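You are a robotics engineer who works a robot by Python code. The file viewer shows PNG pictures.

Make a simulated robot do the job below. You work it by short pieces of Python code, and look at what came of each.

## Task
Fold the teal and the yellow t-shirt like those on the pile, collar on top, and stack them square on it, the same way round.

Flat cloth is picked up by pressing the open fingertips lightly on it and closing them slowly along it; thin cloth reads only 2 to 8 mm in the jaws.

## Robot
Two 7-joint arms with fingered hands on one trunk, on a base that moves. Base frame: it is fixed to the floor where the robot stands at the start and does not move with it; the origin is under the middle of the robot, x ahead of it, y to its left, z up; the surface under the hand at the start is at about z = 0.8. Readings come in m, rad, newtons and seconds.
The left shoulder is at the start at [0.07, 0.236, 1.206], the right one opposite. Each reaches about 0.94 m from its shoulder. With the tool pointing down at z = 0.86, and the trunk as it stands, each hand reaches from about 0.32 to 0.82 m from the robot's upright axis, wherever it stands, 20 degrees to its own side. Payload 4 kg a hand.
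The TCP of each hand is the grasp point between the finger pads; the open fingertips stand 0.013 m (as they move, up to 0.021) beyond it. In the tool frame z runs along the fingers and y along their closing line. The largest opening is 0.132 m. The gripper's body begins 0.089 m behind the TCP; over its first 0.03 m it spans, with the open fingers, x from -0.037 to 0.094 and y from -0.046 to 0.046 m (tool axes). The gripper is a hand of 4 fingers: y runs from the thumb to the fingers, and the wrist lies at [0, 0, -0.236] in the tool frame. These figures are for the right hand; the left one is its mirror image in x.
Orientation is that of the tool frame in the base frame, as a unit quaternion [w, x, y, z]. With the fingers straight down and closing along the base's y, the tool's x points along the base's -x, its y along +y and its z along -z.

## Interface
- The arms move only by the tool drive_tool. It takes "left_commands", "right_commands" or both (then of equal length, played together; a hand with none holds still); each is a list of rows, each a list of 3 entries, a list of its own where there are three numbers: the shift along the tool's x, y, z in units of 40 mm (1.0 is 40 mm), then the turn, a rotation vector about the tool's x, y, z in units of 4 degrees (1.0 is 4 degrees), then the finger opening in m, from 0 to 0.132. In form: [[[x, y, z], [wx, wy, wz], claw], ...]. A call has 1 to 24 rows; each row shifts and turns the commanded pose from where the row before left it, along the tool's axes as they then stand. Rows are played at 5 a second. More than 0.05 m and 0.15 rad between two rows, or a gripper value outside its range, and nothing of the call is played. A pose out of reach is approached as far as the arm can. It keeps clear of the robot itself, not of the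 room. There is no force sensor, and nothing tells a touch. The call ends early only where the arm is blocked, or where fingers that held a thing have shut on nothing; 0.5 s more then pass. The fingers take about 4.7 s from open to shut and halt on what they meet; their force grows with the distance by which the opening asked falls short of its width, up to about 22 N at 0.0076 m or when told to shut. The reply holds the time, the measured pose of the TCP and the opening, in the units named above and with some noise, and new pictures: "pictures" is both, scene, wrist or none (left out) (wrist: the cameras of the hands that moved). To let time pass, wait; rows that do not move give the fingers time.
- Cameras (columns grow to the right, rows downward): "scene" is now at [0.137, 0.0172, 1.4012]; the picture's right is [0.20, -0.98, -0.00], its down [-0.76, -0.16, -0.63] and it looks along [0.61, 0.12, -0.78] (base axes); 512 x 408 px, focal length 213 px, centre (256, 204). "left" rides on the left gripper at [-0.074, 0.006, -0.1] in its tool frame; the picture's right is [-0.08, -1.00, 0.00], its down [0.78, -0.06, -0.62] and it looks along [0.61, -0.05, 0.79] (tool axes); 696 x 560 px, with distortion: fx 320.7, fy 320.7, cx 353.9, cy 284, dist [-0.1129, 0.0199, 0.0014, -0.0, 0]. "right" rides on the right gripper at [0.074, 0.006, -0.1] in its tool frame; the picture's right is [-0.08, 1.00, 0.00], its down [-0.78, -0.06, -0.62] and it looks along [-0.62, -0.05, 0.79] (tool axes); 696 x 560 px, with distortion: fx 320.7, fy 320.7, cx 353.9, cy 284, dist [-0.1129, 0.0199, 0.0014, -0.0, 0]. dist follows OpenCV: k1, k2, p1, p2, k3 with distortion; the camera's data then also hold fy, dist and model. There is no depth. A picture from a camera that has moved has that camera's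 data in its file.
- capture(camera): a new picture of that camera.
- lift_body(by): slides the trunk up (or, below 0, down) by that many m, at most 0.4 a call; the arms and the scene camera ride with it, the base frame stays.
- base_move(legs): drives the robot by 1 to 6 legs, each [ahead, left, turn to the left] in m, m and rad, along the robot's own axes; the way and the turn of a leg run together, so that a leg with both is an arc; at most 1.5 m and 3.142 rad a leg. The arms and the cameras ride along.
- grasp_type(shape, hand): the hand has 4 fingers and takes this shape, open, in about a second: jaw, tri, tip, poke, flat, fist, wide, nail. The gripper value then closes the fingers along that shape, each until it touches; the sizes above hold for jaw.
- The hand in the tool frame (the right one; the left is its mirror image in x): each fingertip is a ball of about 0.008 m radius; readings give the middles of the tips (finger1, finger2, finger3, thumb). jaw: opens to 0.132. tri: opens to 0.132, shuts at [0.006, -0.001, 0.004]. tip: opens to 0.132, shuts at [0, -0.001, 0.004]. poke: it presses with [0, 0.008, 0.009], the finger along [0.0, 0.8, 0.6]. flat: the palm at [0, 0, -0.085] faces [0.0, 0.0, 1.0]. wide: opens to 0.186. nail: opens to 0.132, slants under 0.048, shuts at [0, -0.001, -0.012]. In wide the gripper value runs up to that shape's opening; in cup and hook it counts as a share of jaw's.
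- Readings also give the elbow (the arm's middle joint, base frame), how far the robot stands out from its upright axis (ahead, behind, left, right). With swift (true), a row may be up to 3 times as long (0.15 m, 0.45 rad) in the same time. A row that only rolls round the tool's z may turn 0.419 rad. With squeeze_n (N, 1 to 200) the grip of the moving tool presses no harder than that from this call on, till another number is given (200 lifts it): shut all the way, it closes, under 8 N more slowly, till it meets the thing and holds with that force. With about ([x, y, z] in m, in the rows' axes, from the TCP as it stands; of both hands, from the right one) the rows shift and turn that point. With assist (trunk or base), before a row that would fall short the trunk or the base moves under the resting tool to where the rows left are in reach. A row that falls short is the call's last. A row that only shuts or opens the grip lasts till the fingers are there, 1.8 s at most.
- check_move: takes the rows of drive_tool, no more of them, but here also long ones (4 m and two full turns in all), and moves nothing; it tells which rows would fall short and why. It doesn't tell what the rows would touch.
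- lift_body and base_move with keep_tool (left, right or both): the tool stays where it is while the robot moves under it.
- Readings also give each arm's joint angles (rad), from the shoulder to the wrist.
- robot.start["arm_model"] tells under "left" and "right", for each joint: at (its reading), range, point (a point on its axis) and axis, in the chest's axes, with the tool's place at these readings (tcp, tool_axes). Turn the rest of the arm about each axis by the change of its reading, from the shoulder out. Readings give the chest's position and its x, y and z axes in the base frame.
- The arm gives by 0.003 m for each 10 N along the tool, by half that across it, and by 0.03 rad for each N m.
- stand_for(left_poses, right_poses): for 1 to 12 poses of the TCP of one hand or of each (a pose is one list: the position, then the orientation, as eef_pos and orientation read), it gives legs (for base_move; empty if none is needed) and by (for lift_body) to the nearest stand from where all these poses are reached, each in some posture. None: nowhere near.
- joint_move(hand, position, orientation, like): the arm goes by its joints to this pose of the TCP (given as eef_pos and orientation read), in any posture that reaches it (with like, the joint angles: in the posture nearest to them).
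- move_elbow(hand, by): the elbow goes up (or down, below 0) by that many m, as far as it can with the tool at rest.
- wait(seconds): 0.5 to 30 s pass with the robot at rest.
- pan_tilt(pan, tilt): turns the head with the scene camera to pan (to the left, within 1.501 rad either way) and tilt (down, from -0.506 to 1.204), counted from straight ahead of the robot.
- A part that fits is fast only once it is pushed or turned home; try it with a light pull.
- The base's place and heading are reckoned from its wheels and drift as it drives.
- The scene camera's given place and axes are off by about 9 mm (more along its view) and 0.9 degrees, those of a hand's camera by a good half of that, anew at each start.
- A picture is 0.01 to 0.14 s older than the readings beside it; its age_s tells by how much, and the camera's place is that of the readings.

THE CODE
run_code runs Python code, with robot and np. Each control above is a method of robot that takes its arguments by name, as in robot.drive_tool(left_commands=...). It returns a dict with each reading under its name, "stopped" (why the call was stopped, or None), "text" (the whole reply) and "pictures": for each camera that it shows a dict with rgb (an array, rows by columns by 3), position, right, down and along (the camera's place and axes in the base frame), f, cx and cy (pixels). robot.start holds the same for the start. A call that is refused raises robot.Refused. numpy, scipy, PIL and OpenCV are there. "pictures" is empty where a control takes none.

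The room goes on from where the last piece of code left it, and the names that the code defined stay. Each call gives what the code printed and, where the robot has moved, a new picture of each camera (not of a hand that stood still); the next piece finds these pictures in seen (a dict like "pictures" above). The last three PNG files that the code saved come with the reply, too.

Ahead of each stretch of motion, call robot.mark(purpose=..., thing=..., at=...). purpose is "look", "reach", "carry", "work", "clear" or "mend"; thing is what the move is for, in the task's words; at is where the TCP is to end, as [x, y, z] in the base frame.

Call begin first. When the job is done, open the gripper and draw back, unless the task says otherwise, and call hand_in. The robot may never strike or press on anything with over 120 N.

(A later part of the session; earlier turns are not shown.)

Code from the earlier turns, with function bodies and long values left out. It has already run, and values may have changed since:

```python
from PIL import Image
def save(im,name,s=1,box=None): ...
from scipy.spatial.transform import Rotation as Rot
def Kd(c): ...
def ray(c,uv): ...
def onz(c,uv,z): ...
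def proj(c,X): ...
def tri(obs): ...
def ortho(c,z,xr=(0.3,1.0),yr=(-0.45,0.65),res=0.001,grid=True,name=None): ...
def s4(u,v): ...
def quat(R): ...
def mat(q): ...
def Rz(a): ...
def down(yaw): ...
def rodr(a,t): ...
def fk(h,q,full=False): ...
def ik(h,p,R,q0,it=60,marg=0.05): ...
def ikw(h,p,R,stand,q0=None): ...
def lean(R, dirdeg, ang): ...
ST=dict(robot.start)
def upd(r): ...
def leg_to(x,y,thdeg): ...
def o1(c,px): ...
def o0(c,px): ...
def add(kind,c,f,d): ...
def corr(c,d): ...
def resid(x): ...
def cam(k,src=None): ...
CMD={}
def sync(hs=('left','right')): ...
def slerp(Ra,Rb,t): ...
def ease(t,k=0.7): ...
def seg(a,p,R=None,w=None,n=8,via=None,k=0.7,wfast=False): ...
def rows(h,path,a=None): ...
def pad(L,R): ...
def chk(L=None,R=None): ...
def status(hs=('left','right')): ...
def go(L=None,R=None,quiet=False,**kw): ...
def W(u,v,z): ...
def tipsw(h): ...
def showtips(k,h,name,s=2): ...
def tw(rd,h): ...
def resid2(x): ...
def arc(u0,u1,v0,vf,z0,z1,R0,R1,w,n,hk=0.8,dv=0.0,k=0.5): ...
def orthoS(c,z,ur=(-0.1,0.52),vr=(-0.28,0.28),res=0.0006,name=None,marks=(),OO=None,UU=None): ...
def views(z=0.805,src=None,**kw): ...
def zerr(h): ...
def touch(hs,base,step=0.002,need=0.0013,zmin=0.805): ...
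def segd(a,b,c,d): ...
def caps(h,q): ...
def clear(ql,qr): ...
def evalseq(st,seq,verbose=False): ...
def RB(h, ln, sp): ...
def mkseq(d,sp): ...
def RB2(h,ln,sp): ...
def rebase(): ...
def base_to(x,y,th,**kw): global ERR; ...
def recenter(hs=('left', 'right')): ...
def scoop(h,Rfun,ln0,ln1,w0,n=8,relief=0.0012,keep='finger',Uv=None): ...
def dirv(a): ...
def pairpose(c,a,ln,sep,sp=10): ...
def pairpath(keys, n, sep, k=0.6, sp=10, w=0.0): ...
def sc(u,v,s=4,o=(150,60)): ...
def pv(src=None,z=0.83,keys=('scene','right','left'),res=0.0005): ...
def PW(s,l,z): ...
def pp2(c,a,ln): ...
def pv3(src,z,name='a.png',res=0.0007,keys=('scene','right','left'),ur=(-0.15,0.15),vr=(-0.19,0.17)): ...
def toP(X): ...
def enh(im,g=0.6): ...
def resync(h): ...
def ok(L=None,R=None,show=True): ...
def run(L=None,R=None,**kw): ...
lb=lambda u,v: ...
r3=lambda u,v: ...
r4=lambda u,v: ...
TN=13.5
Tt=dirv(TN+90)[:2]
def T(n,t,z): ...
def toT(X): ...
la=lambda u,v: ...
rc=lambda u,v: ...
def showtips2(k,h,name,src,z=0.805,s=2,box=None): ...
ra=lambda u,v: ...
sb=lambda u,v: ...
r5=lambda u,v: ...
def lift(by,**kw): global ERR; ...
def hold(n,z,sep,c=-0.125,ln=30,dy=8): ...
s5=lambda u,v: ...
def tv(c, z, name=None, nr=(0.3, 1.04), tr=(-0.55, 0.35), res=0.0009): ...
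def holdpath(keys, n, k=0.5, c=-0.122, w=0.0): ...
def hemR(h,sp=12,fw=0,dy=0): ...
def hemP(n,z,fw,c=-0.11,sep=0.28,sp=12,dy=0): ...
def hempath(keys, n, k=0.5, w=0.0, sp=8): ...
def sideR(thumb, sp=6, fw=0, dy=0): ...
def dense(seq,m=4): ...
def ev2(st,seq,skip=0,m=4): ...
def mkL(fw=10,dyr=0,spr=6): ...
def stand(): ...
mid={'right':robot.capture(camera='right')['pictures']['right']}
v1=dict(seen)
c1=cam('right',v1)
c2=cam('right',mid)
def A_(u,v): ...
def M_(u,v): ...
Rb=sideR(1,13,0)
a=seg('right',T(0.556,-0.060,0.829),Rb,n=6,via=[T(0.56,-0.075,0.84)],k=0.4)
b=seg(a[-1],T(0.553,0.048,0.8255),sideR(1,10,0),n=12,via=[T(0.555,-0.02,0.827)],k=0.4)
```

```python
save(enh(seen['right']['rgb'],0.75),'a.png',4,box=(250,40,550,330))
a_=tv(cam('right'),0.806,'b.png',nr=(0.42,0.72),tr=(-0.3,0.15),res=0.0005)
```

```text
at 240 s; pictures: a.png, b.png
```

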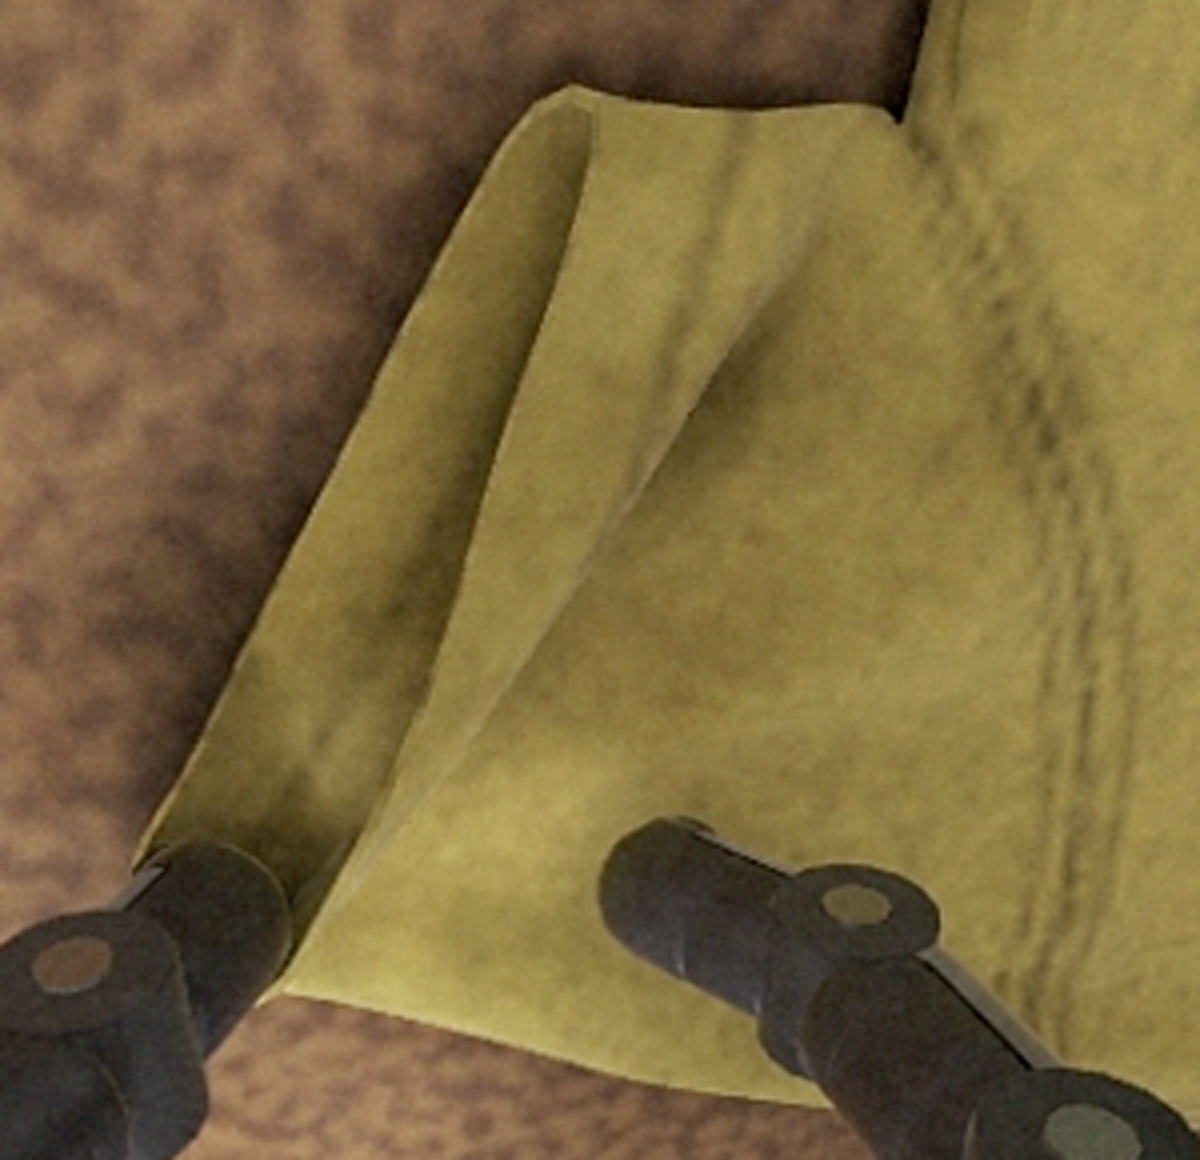

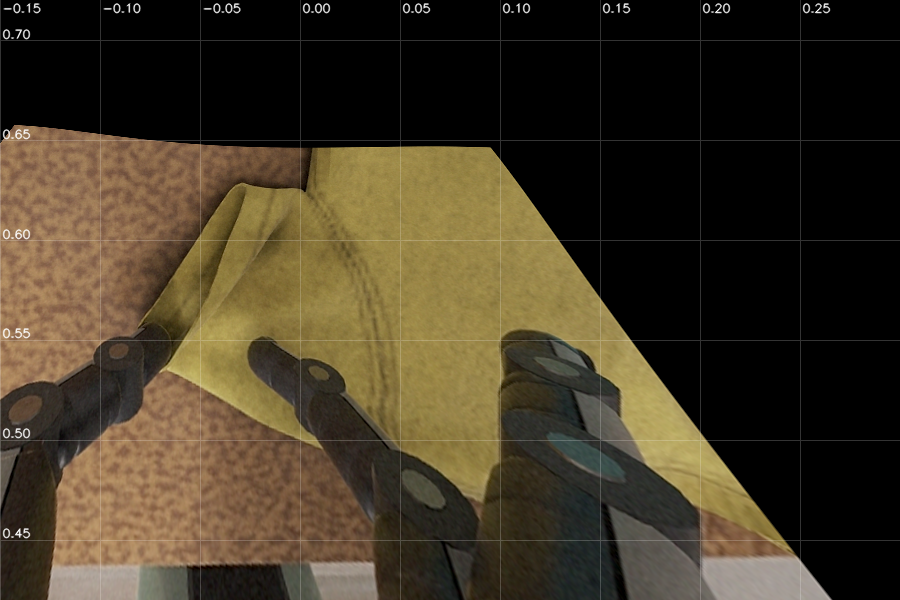

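```python
robot.mark(purpose="reach",thing="yellow t-shirt left sleeve",at=T(0.56,0.05,0.815).tolist())
a=seg('right',T(0.558,0.050,0.8215),sideR(1,6,0),w=0.036,n=5,via=[T(0.557,0.05,0.83)])
run(None,a,quiet=True)
recenter(('right',))
touch(('right',),{'right':0},step=0.002,need=0.0014)
status(('right',)); print([toT(x).round(4).tolist() for x in tw(ST,'right')])
```

```text
{'right': (np.float64(0.8187), np.float64(-0.3))}
{'right': (np.float64(0.8167), np.float64(1.2))}
{'right': (np.float64(0.8147), np.float64(2.6))}
right p [0.5323, 0.1812, 0.8173] err mm [-0.8  0.8  2.6] rot [ 0.2  0.  -0.2] w 0.0357 q [ 1.33 -0.35 -2.07  1.38 -1.23 -0.14 -1.51]
    tips [[0.0237, 0.1034, -0.0113], [-0.0002, 0.0259, 0.0045], [-0.0223, 0.1019, -0.0119], [-0.0004, -0.027, 0.0029]]
[[0.5833, -0.0499, 0.839], [0.5596, 0.0257, 0.8154], [0.5373, -0.0482, 0.8394], [0.5596, 0.0785, 0.8117]]
at 244 s; pictures: scene, right
```

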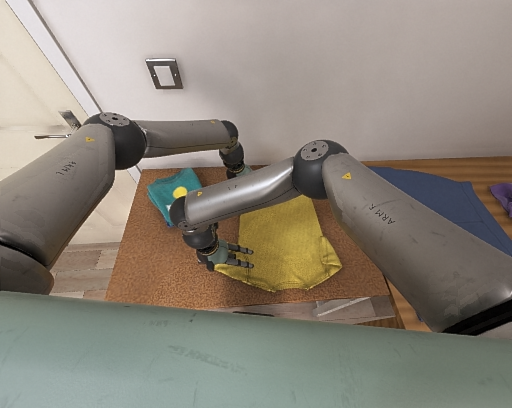

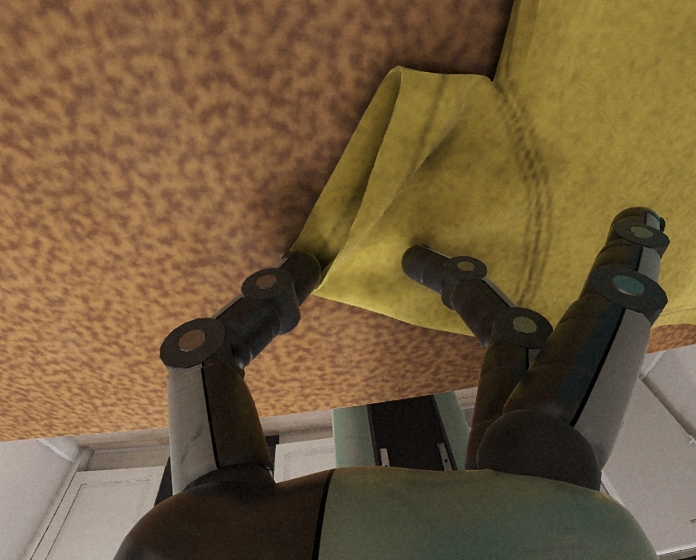

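```python
robot.mark(purpose="work",thing="yellow t-shirt left sleeve",at=T(0.56,0.036,0.816).tolist())
R=scoop('right',lambda a:sideR(1,a),6,7,0.036,n=8,relief=0.0008,Uv=np.r_[-Tt,0]); R+=[R[-1]]*3
run(None,R)
tv(cam('scene'),0.806,'b.png',nr=(0.40,0.95),tr=(-0.45,0.2),res=0.0006)
print(toT(CMD['right'][0]),toT(CMD['left'][0]))
```

```text
right p [0.5355, 0.1679, 0.8151] err mm [-0.9  1.4  1.3] rot [ 0.3  0.3 -0.2] w 0.0106 q [ 1.33 -0.32 -2.08  1.41 -1.23 -0.15 -1.51]
    tips [[0.0228, 0.0824, 0.0021], [-0.0003, 0.0021, 0.0013], [-0.0229, 0.0803, 0.0024], [0.0004, -0.0114, 0.0022]]
[0.56  0.037 0.814] [ 0.876 -0.037  0.826]
at 247 s; pictures: scene, right, b.png
```

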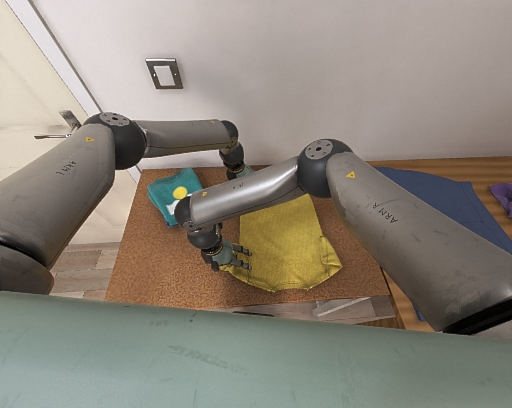

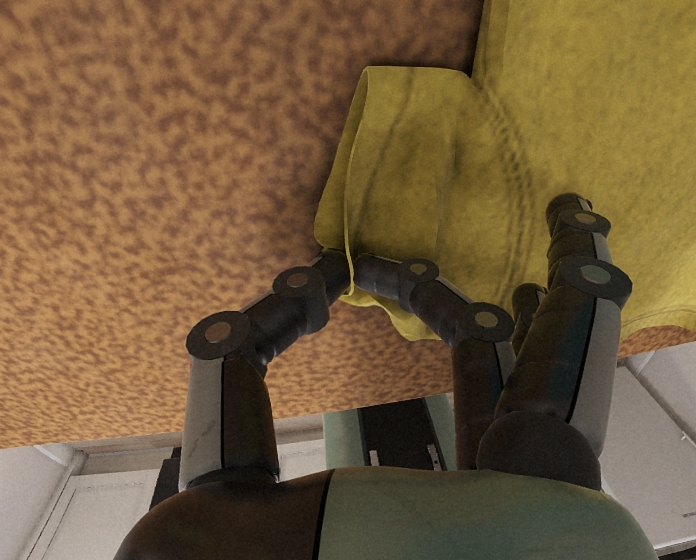

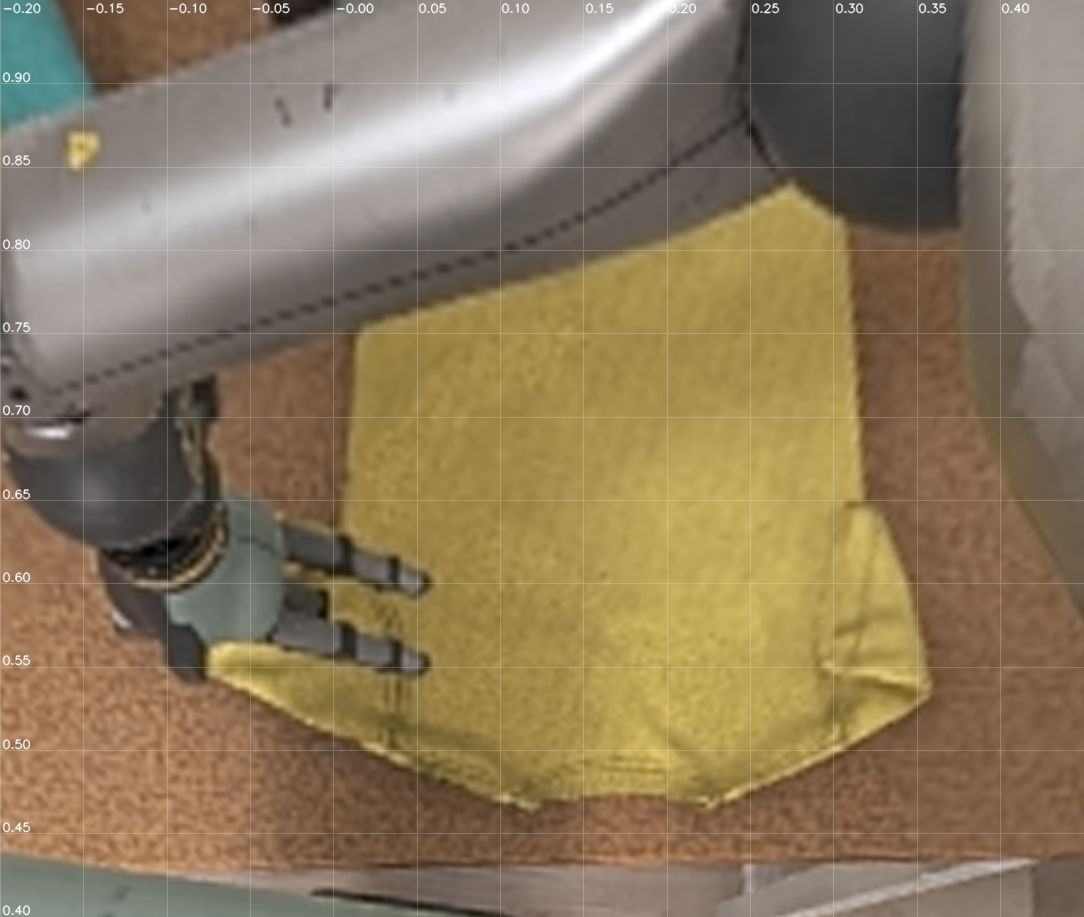

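```python
robot.mark(purpose="work",thing="yellow t-shirt left side",at=T(0.568,-0.175,0.84).tolist())
L=seg('left',T(0.877,-0.088,0.845),sideR(1,5,10),n=18,via=[T(0.875,-0.040,0.865),T(0.875,-0.07,0.872)],k=0.6)
R=seg('right',T(0.570,-0.170,0.845),sideR(1,3,0),n=18,via=[T(0.563,0.015,0.905),T(0.568,-0.12,0.925)],k=0.6)
print(evalseq(stand(),[(l[:2],r[:2]) for l,r in list(zip(L,R))[::3]]))
run(L,R)
tv(cam('scene'),0.81,'b.png',nr=(0.40,0.95),tr=(-0.45,0.2),res=0.0006)
a=tv(cam('left'),0.81,nr=(0.72,0.98),tr=(-0.3,0.05),res=0.0005)
b=tv(cam('right'),0.81,nr=(0.43,0.69),tr=(-0.35,0.0),res=0.0005)
Image.fromarray(np.hstack([a,b])).save('a.png')
```

```text
[(0, 0, 68), (0, 0, 66), (0, 0, 76), (0, 0, 97), (0, 0, 108), (0, 0, 115)]
left p [0.8747, 0.1185, 0.8445] err mm [ 1.4 -0.7 -0.5] rot [-0.1  0.3 -0.3] w 0.0091 q [ 1.38  0.02 -1.97  0.81 -0.97  0.03  1.  ]
    tips [[-0.0233, 0.0791, 0.0027], [0.0008, 0.0026, 0.0005], [0.0239, 0.0783, 0.0043], [0.0, -0.013, 0.0027]]
right p [0.5927, -0.0315, 0.8458] err mm [-1.2  0.7  0.8] rot [-0.3 -0.1 -0.2] w 0.0095 q [ 1.49  0.3  -2.13  1.95 -1.1  -0.29 -1.67]
    tips [[0.0231, 0.0779, 0.0045], [-0.0003, 0.0021, 0.0013], [-0.0231, 0.0772, 0.0039], [0.0004, -0.0114, 0.0022]]
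at 252 s; pictures: scene, right, left, b.png, a.png
```

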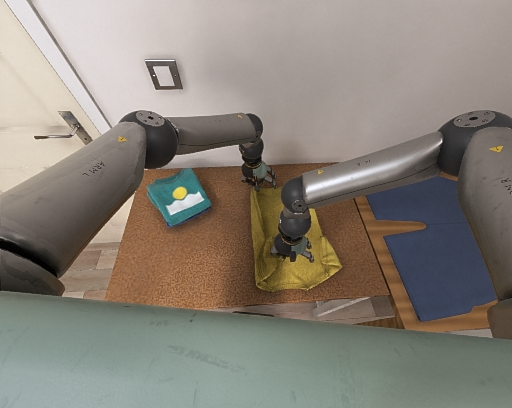

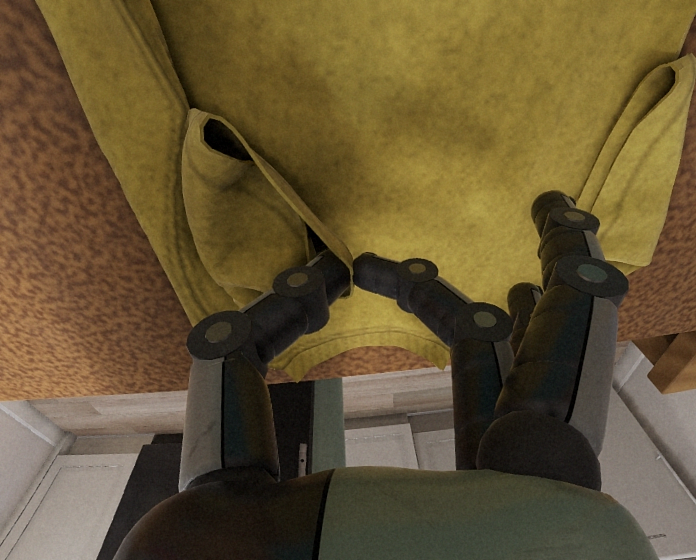

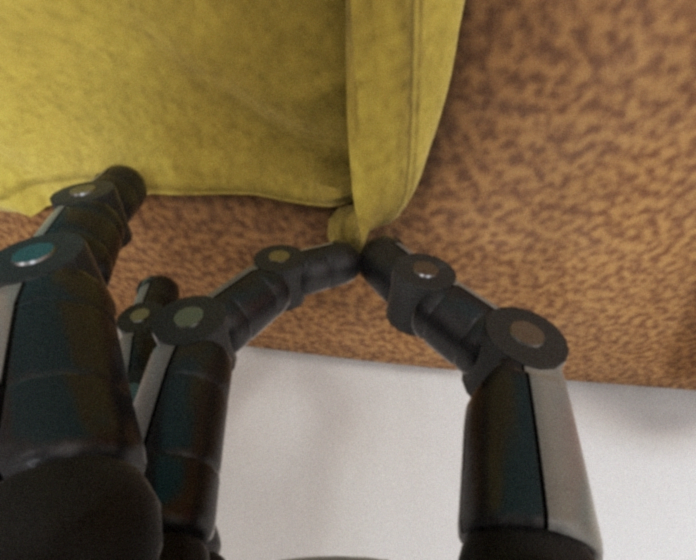

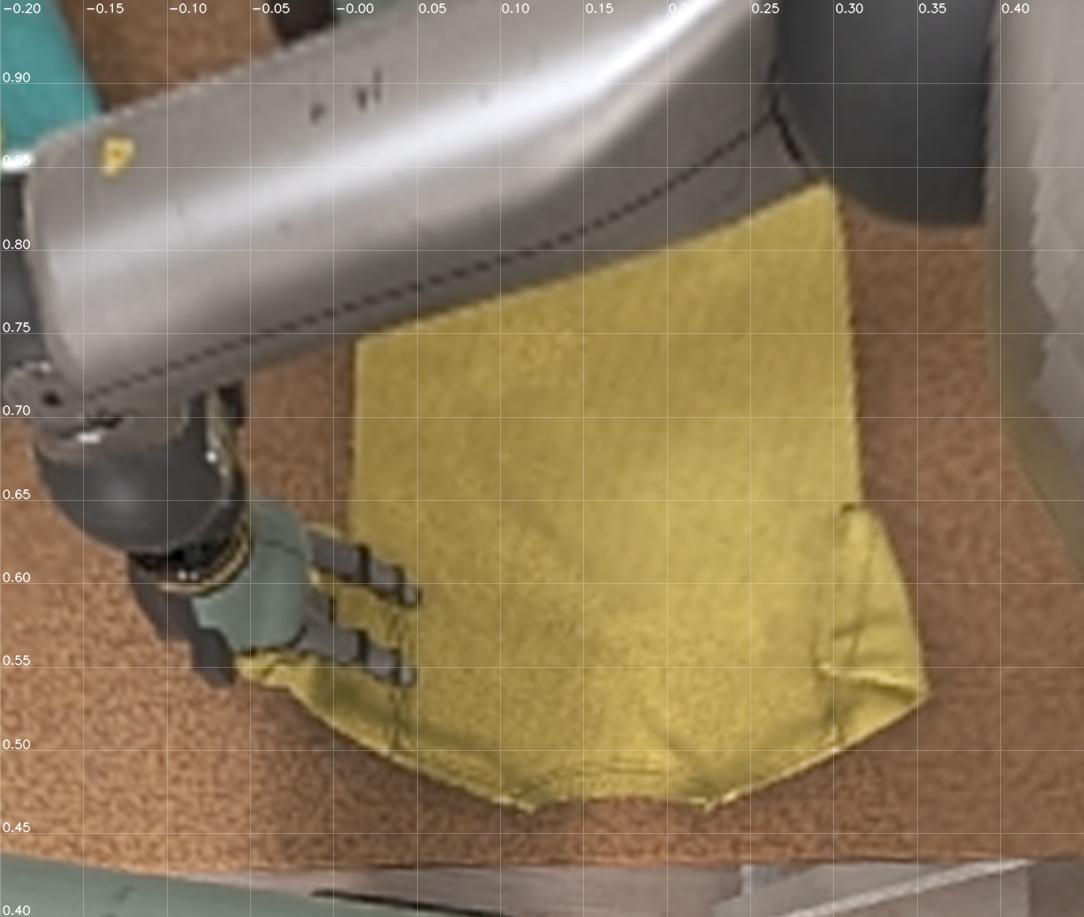

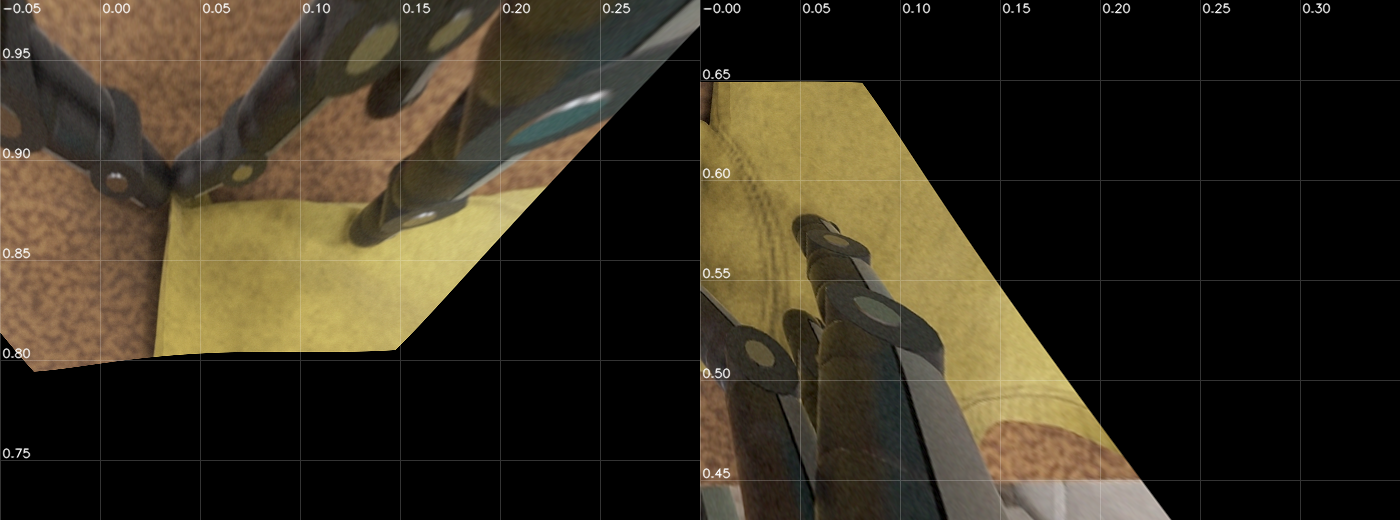

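```python
def snap(ks=('scene','left','right')): return {k:robot.capture(camera=k)['pictures'][k] for k in ks}
def vv(src,ln=(0.72,0.98),lt=(-0.3,0.05),rn=(0.43,0.69),rt=(-0.35,0.0),z=0.81):
    tv(cam('scene',src),z,'b.png',nr=(0.42,0.95),tr=(-0.45,0.1),res=0.0006)
    a=tv(cam('left',src),z,nr=ln,tr=lt,res=0.0005); b=tv(cam('right',src),z,nr=rn,tr=rt,res=0.0005)
    H=min(a.shape[0],b.shape[0]); Image.fromarray(np.hstack([a[:H],b[:H]])).save('a.png')
vv(seen)
```

```text
at 252 s; pictures: b.png, a.png
```

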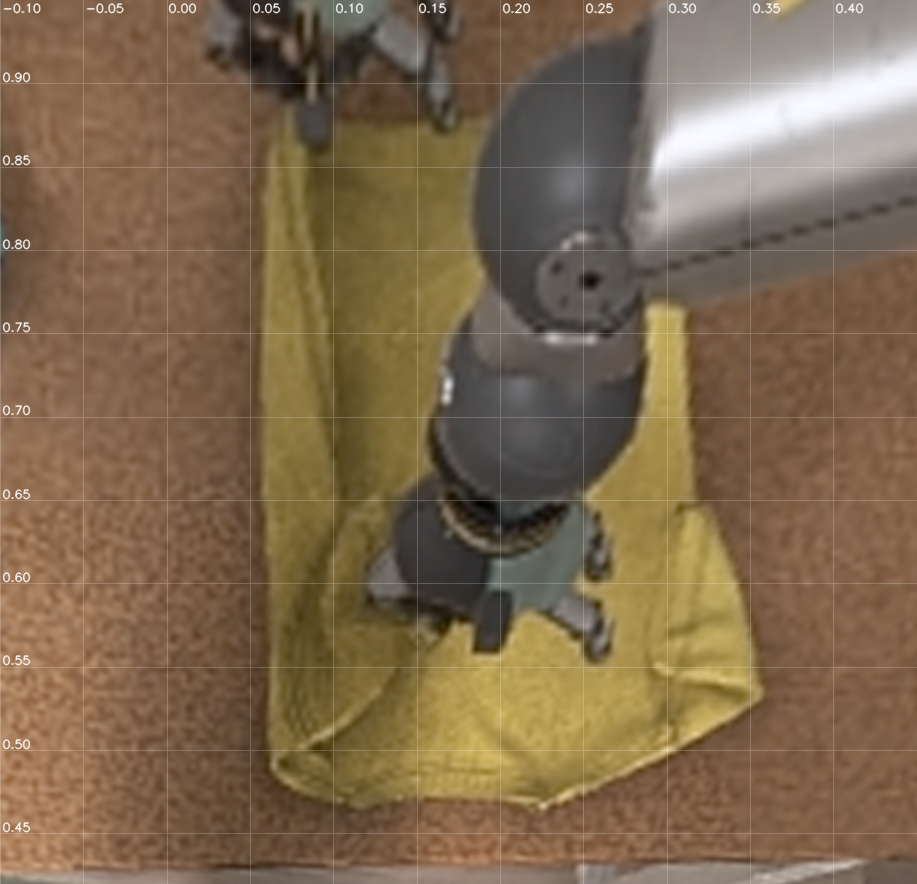

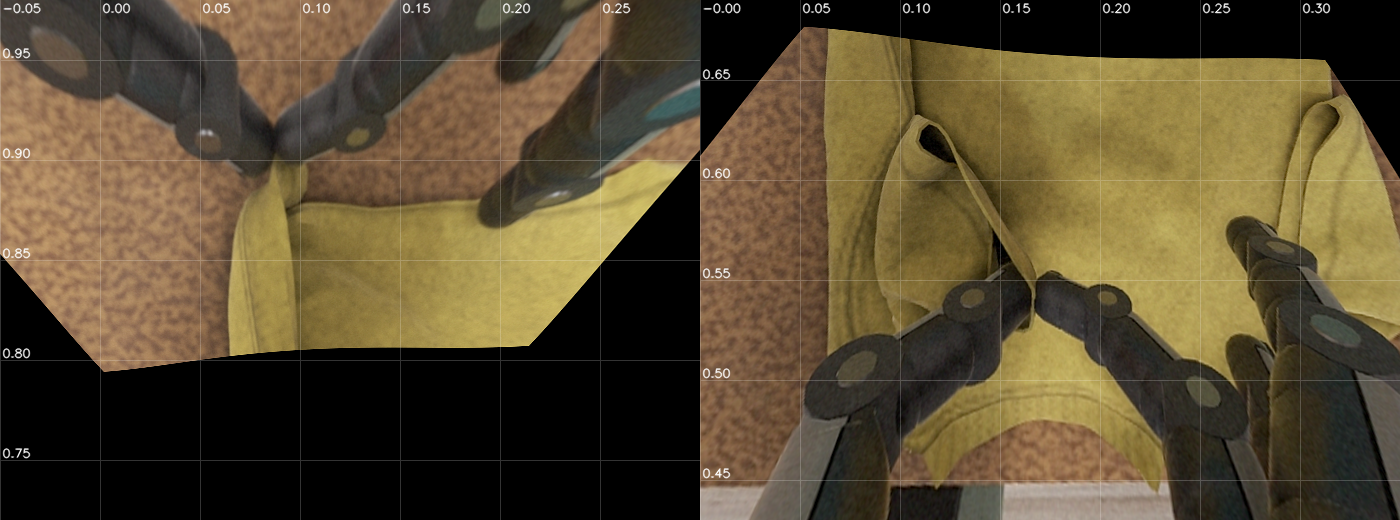

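```python
L=seg('left',T(0.878,-0.110,0.832),sideR(1,5,10),n=7)
R=seg('right',T(0.570,-0.208,0.832),sideR(1,4,0),n=7)
run(L,R)
s_=snap(); vv(s_)
```

```text
left p [0.8804, 0.0971, 0.831] err mm [ 1.  -0.9 -1. ] rot [-0.1  0.3 -0.2] w 0.0091 q [ 1.33 -0.09 -2.    0.64 -0.96  0.08  0.96]
    tips [[-0.0233, 0.0791, 0.0027], [0.0008, 0.0026, 0.0005], [0.0239, 0.0783, 0.0043], [0.0, -0.013, 0.0027]]
right p [0.6014, -0.0697, 0.8324] err mm [-1.4 -0.5  0.4] rot [-0.1  0.1 -0.1] w 0.0095 q [ 1.49  0.39 -2.18  1.95 -1.06 -0.31 -1.76]
    tips [[0.0231, 0.0779, 0.0045], [-0.0003, 0.0021, 0.0013], [-0.0231, 0.0772, 0.0039], [0.0004, -0.0114, 0.0022]]
at 256 s; pictures: scene, right, left, b.png, a.png
```

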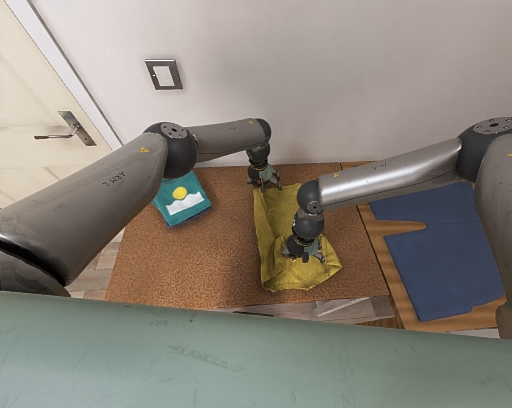

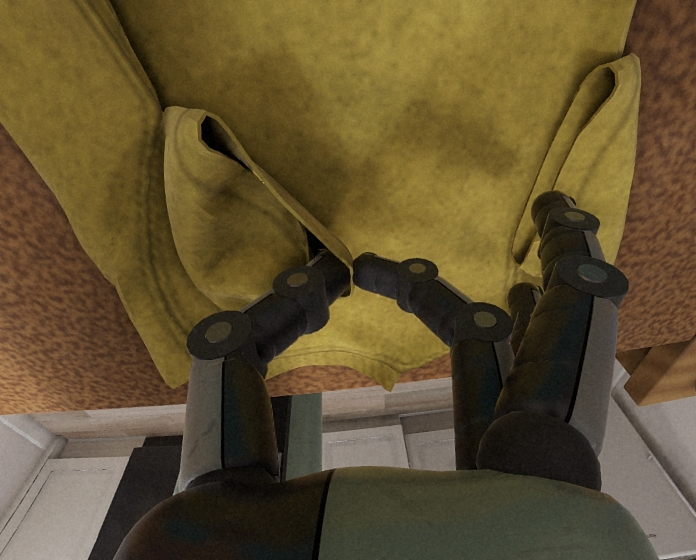

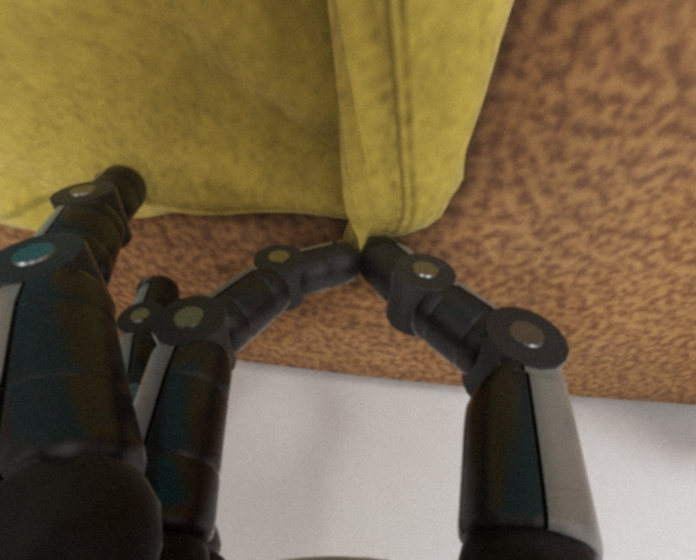

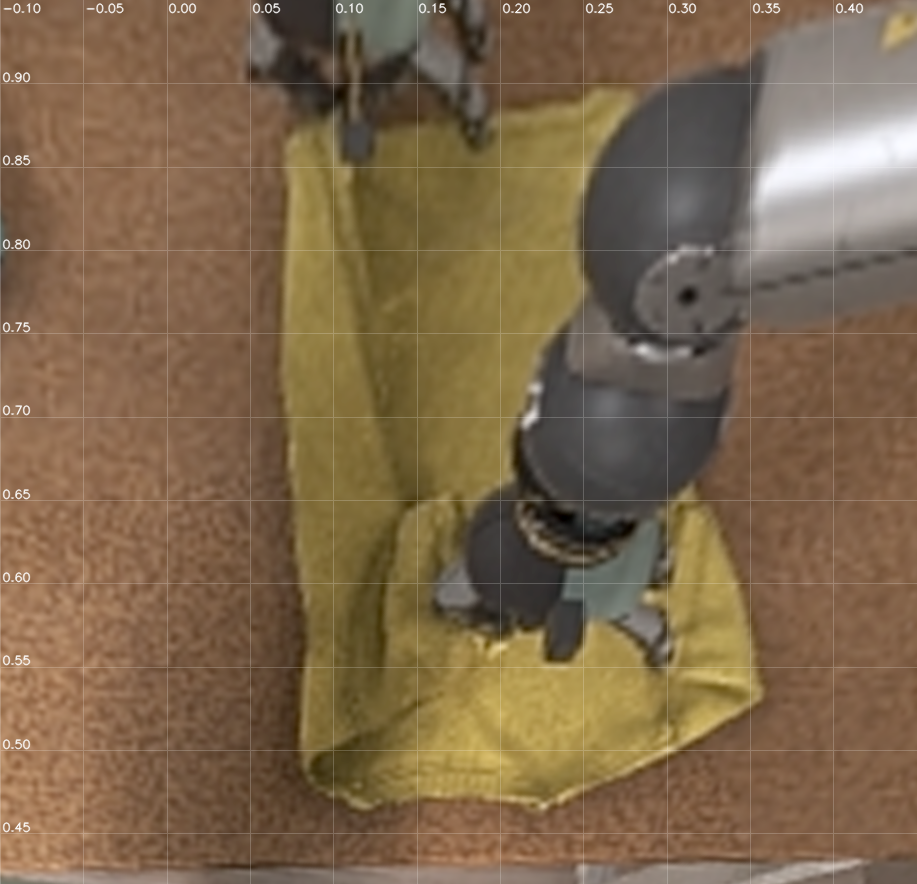

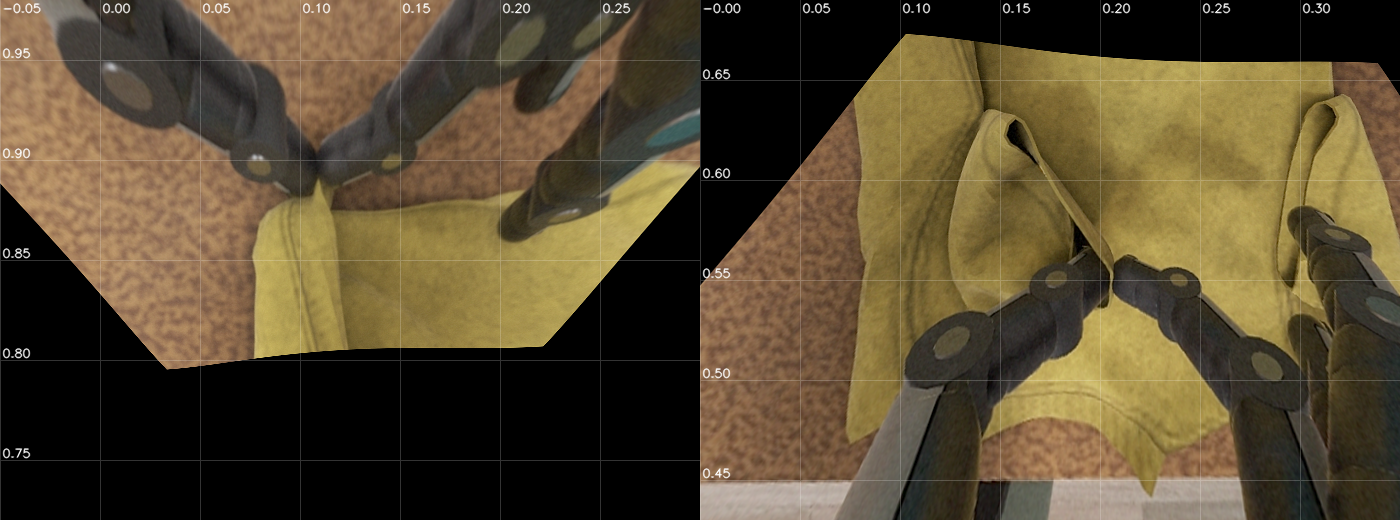

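```python
robot.mark(purpose="clear",thing="yellow t-shirt left side",at=T(0.878,-0.17,0.88).tolist())
L=seg('left',T(0.876,-0.118,0.832),sideR(1,7,10),w=0.026,n=5,wfast=True); R=seg('right',T(0.570,-0.214,0.833),sideR(1,8,0),w=0.026,n=5,wfast=True)
L+=seg(L[-1],T(0.872,-0.185,0.875),sideR(1,0,14),n=10,via=[T(0.872,-0.165,0.829),T(0.872,-0.18,0.835)],k=0.4)
R+=seg(R[-1],T(0.570,-0.275,0.88),sideR(1,8,0),n=10,via=[T(0.570,-0.255,0.830),T(0.57,-0.27,0.838)],k=0.4)
run(L,R)
s_=snap(); vv(s_,rt=(-0.42,-0.05))
```

```text
left p [0.8917, 0.0225, 0.8746] err mm [ 0.6 -1.2 -0.4] rot [-0.   0.  -0.3] w 0.0266 q [ 0.99 -0.24 -0.7   0.55 -0.82 -1.18  0.  ]
    tips [[-0.0238, 0.1033, -0.0119], [-0.0006, 0.0206, 0.005], [0.0236, 0.1012, -0.0118], [0.0006, -0.023, 0.0033]]
right p [0.6169, -0.1344, 0.8808] err mm [-1.5 -0.1  0.8] rot [ 0.2 -0.1 -0.1] w 0.0247 q [ 1.58  0.56 -2.14  2.07 -1.2  -0.3  -1.8 ]
    tips [[0.0229, 0.1026, -0.0122], [0.0002, 0.0207, 0.0048], [-0.0227, 0.1024, -0.0122], [0.0008, -0.0227, 0.0047]]
at 262 s; pictures: scene, right, left, b.png, a.png
```

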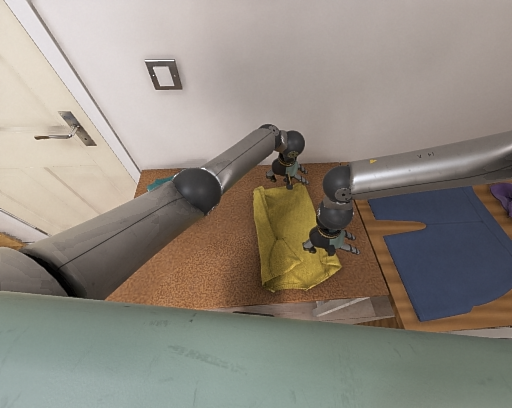

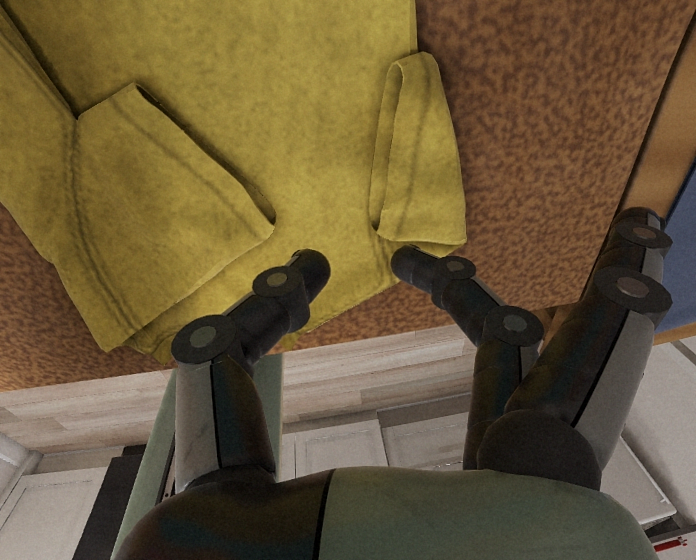

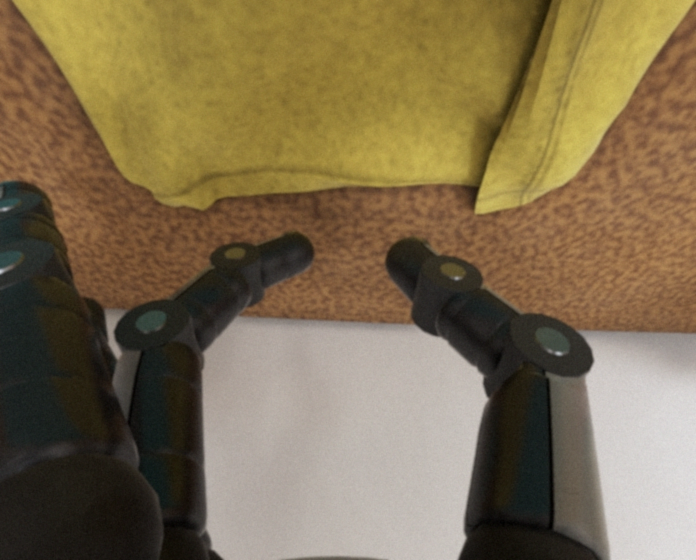

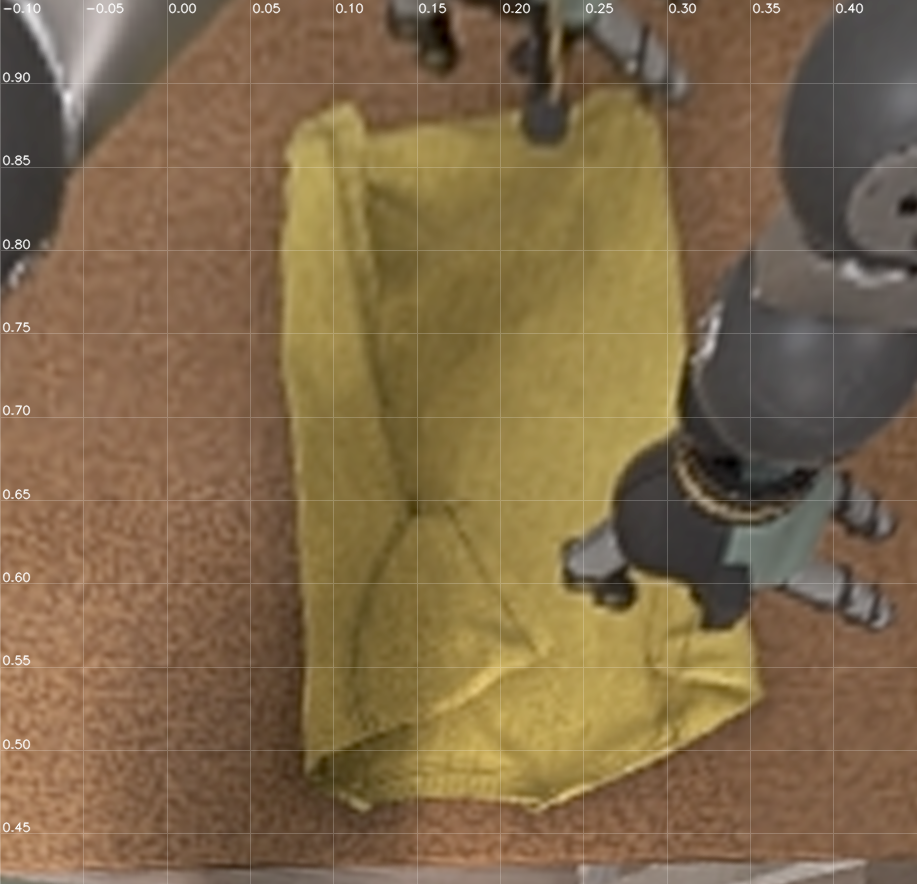

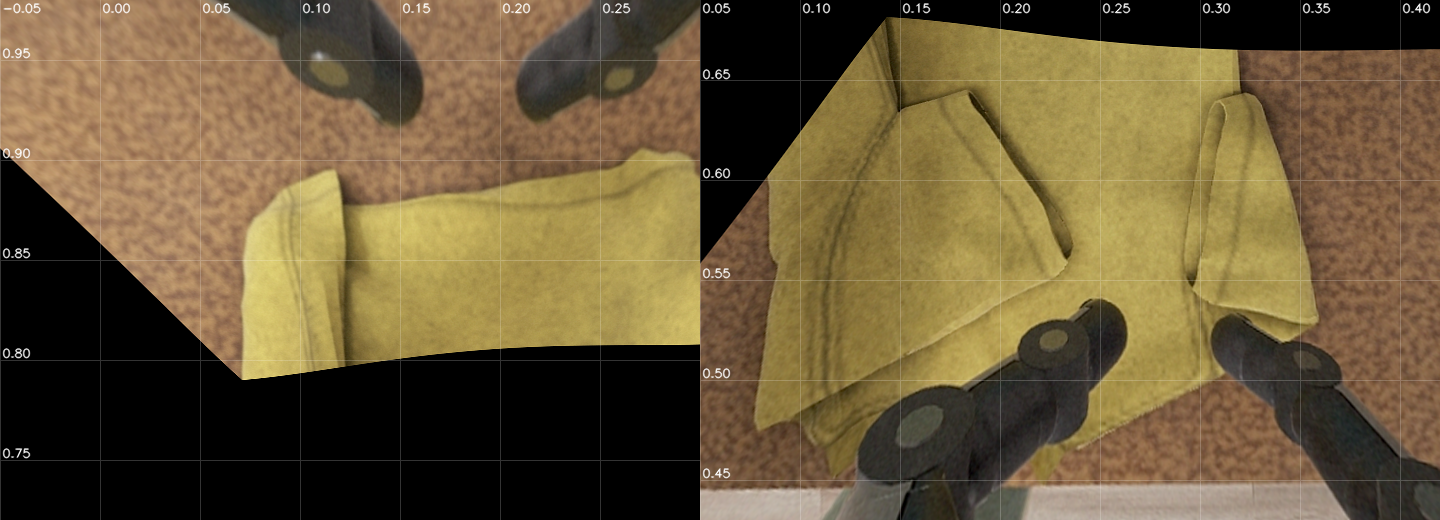

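```python
print(ST['left_elbow'] if 'left_elbow' in ST else [k for k in ST])
def mkR(fw=10,dyl=0):
    cur=((CMD['left'][0],CMD['left'][1]),(CMD['right'][0],CMD['right'][1]))
    return [cur,((T(0.86,-0.24,0.885),sideR(-1,0,fw,90)),(T(0.57,-0.27,0.89),sideR(-1,0,0,90))),
      ((T(0.872,-0.278,0.86),sideR(-1,6,fw,dyl)),(T(0.555,-0.25,0.83),sideR(-1,12,0))),
      ((T(0.872,-0.278,0.82),sideR(-1,6,fw,dyl)),(T(0.58,-0.385,0.815),sideR(-1,6,0))),
      ((T(0.872,-0.245,0.86),sideR(-1,6,fw,dyl)),(T(0.57,-0.26,0.91),sideR(-1,3,0))),
      ((T(0.868,-0.21,0.83),sideR(-1,6,fw,dyl)),(T(0.56,-0.13,0.835),sideR(-1,3,0))),
      ((T(0.868,-0.15,0.86),sideR(-1,6,fw,dyl)),(T(0.56,-0.07,0.87),sideR(-1,6,0)))]
for nb,tb,hd in [(0.205,-0.03,-20),(0.205,-0.03,-28),(0.21,-0.08,-20),(0.21,-0.12,-15),(0.21,-0.12,-20),(0.21,-0.165,-10),(0.21,-0.165,-15),(0.21,-0.165,-20),(0.21,-0.2,-10),(0.22,-0.2,-15)]:
    p=T(nb,tb,0); o=[]
    for cz in (1.3457,1.28):
        st=(p[0],p[1],TN+hd,cz)
        o.append(ev2(st,mkR(12),0))
    print(nb,tb,hd,o)
```

```text
[0.5542, 0.1909, 1.185]
0.205 -0.03 -20 [(73, 0, 29), (53, 0, 31)]
0.205 -0.03 -28 [(18, 0, 64), (2, 0, -13)]
0.21 -0.08 -20 [(15, 0, 47), (6, 0, -22)]
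0.21 -0.12 -15 [(11, 0, 35), (12, 0, -28)]
0.21 -0.12 -20 [(0, 0, 52), (25, 0, -43)]
0.21 -0.165 -10 [(5, 0, 21), (18, 0, -34)]
0.21 -0.165 -15 [(0, 0, 36), (32, 0, -47)]
0.21 -0.165 -20 [(4, 0, -21), (44, 0, -60)]
0.21 -0.2 -10 [(0, 0, 30), (32, 0, -46)]
0.22 -0.2 -15 [(8, 0, -26), (49, 0, -62)]
at 262 s; pictures: none, as the robot has not moved
```

```python
for nb,tb,hd in [(0.21,-0.11,-22),(0.21,-0.08,-26),(0.21,-0.12,-25)]:
    p=T(nb,tb,0); st=(p[0],p[1],TN+hd,1.3457)
    print(nb,tb,hd,evalseq(st,dense(mkR(12),3)))
p=T(0.21,-0.11,0)
print(robot.stand_for(left_poses=[list(map(float,np.r_[x[0][0],Rot.from_matrix(x[0][1]).as_quat()[[3,0,1,2]]])) for x in mkR(12)],right_poses=[list(map(float,np.r_[x[1][0],Rot.from_matrix(x[1][1]).as_quat()[[3,0,1,2]]])) for x in mkR(12)])['text'][:400])
```

```text
0.21 -0.11 -22 [(0, 0, 105), (0, 0, 143), (0, 0, 142), (0, 0, 141), (0, 0, 137), (0, 0, 138), (0, 0, 143), (0, 0, 159), (0, 0, 167), (0, 0, 175), (0, 0, 166), (0, 0, 149), (0, 0, 130), (0, 0, 104), (0, 0, 79), (0, 0, 57), (0, 0, 62), (0, 0, 72), (0, 0, 81)]
0.21 -0.08 -26 [(0, 0, 105), (0, 0, 149), (0, 0, 146), (0, 0, 148), (0, 0, 145), (0, 0, 145), (0, 0, 150), (0, 0, 162), (0, 0, 170), (0, 0, 175), (0, 0, 166), (0, 0, 156), (0, 0, 137), (0, 0, 112), (0, 0, 89), (0, 0, 67), (0, 0, 73), (0, 0, 84), (0, 0, 92)]
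0.21 -0.12 -25 [(0, 0, 105), (0, 0, 125), (0, 0, 122), (0, 0, 121), (0, 0, 130), (0, 0, 141), (0, 0, 151), (0, 0, 159), (0, 0, 167), (0, 0, 175), (0, 0, 166), (0, 0, 162), (0, 0, 139), (0, 0, 113), (0, 0, 85), (0, 0, 59), (0, 0, 51), (0, 0, 15), (0, 0, -15)]
legs: [[0.15, -0.075, 0.0], [0.0, 0.0, -0.262]]
by: 0.0
at 262 s; pictures: scene
```

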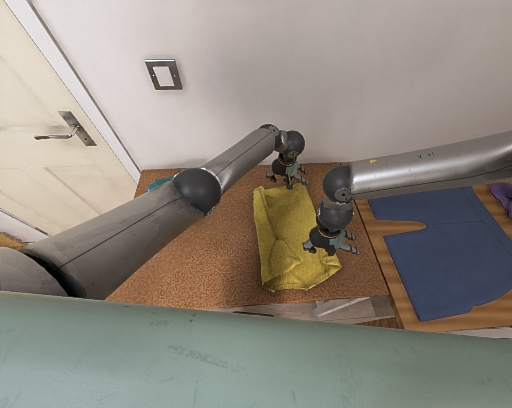

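```python
p=T(0.21,-0.08,0)
robot.mark(purpose="reach",thing="yellow t-shirt right side",at=T(0.872,-0.278,0.868).tolist())
base_to(p[0],p[1],TN-26,keep_tool='both')
status(); print(ST['left_elbow'],ST['right_elbow'])
def turnpath(h,pm,Rm,pe,Re,w,n=13):
    a=seg(h,pm,Rm,w=w,n=n,k=0.0); b=seg(a[-1],pe,Re,w=w,n=n+1,k=0.15); return a+b
L=turnpath('left',T(0.865,-0.23,0.882),sideR(-1,0,12,90),T(0.868,-0.278,0.868),sideR(-1,6,12),0.032)
R=turnpath('right',T(0.565,-0.262,0.885),sideR(-1,0,0,90),T(0.558,-0.262,0.872),sideR(-1,10,0),0.032)
print(ok(L,R), evalseq(stand(),[(l[:2],r[:2]) for l,r in list(zip(L,R))[::3]]))
```

```text
[0.2223, -0.0272, -0.208] [0.2298, -0.0263, 1.3457]
left p [0.8907, 0.0341, 0.8742] err mm [ 0.6 -1.2 -0.4] rot [0. 0. 0.] w 0.0266 q [ 0.63  0.08 -0.1   1.16 -1.48 -1.56  0.41]
    tips [[-0.0238, 0.1033, -0.0119], [-0.0006, 0.0206, 0.005], [0.0236, 0.1012, -0.0118], [0.0006, -0.023, 0.0033]]
right p [0.6189, -0.1271, 0.8811] err mm [-1.5 -0.1  0.8] rot [0. 0. 0.] w 0.0247 q [ 1.53  0.06 -2.04  1.79 -1.26 -0.18 -1.86]
    tips [[0.0229, 0.1026, -0.0122], [0.0002, 0.0207, 0.0048], [-0.0227, 0.1024, -0.0122], [0.0008, -0.0227, 0.0047]]
[0.5712, 0.1681, 1.0849] [0.586, -0.3349, 1.3189]
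True [(0, 0, 114), (0, 0, 148), (0, 0, 148), (0, 0, 150), (0, 0, 152), (0, 0, 153), (0, 0, 151), (0, 0, 150), (0, 0, 148)]
at 265 s; pictures: scene, right, left
```

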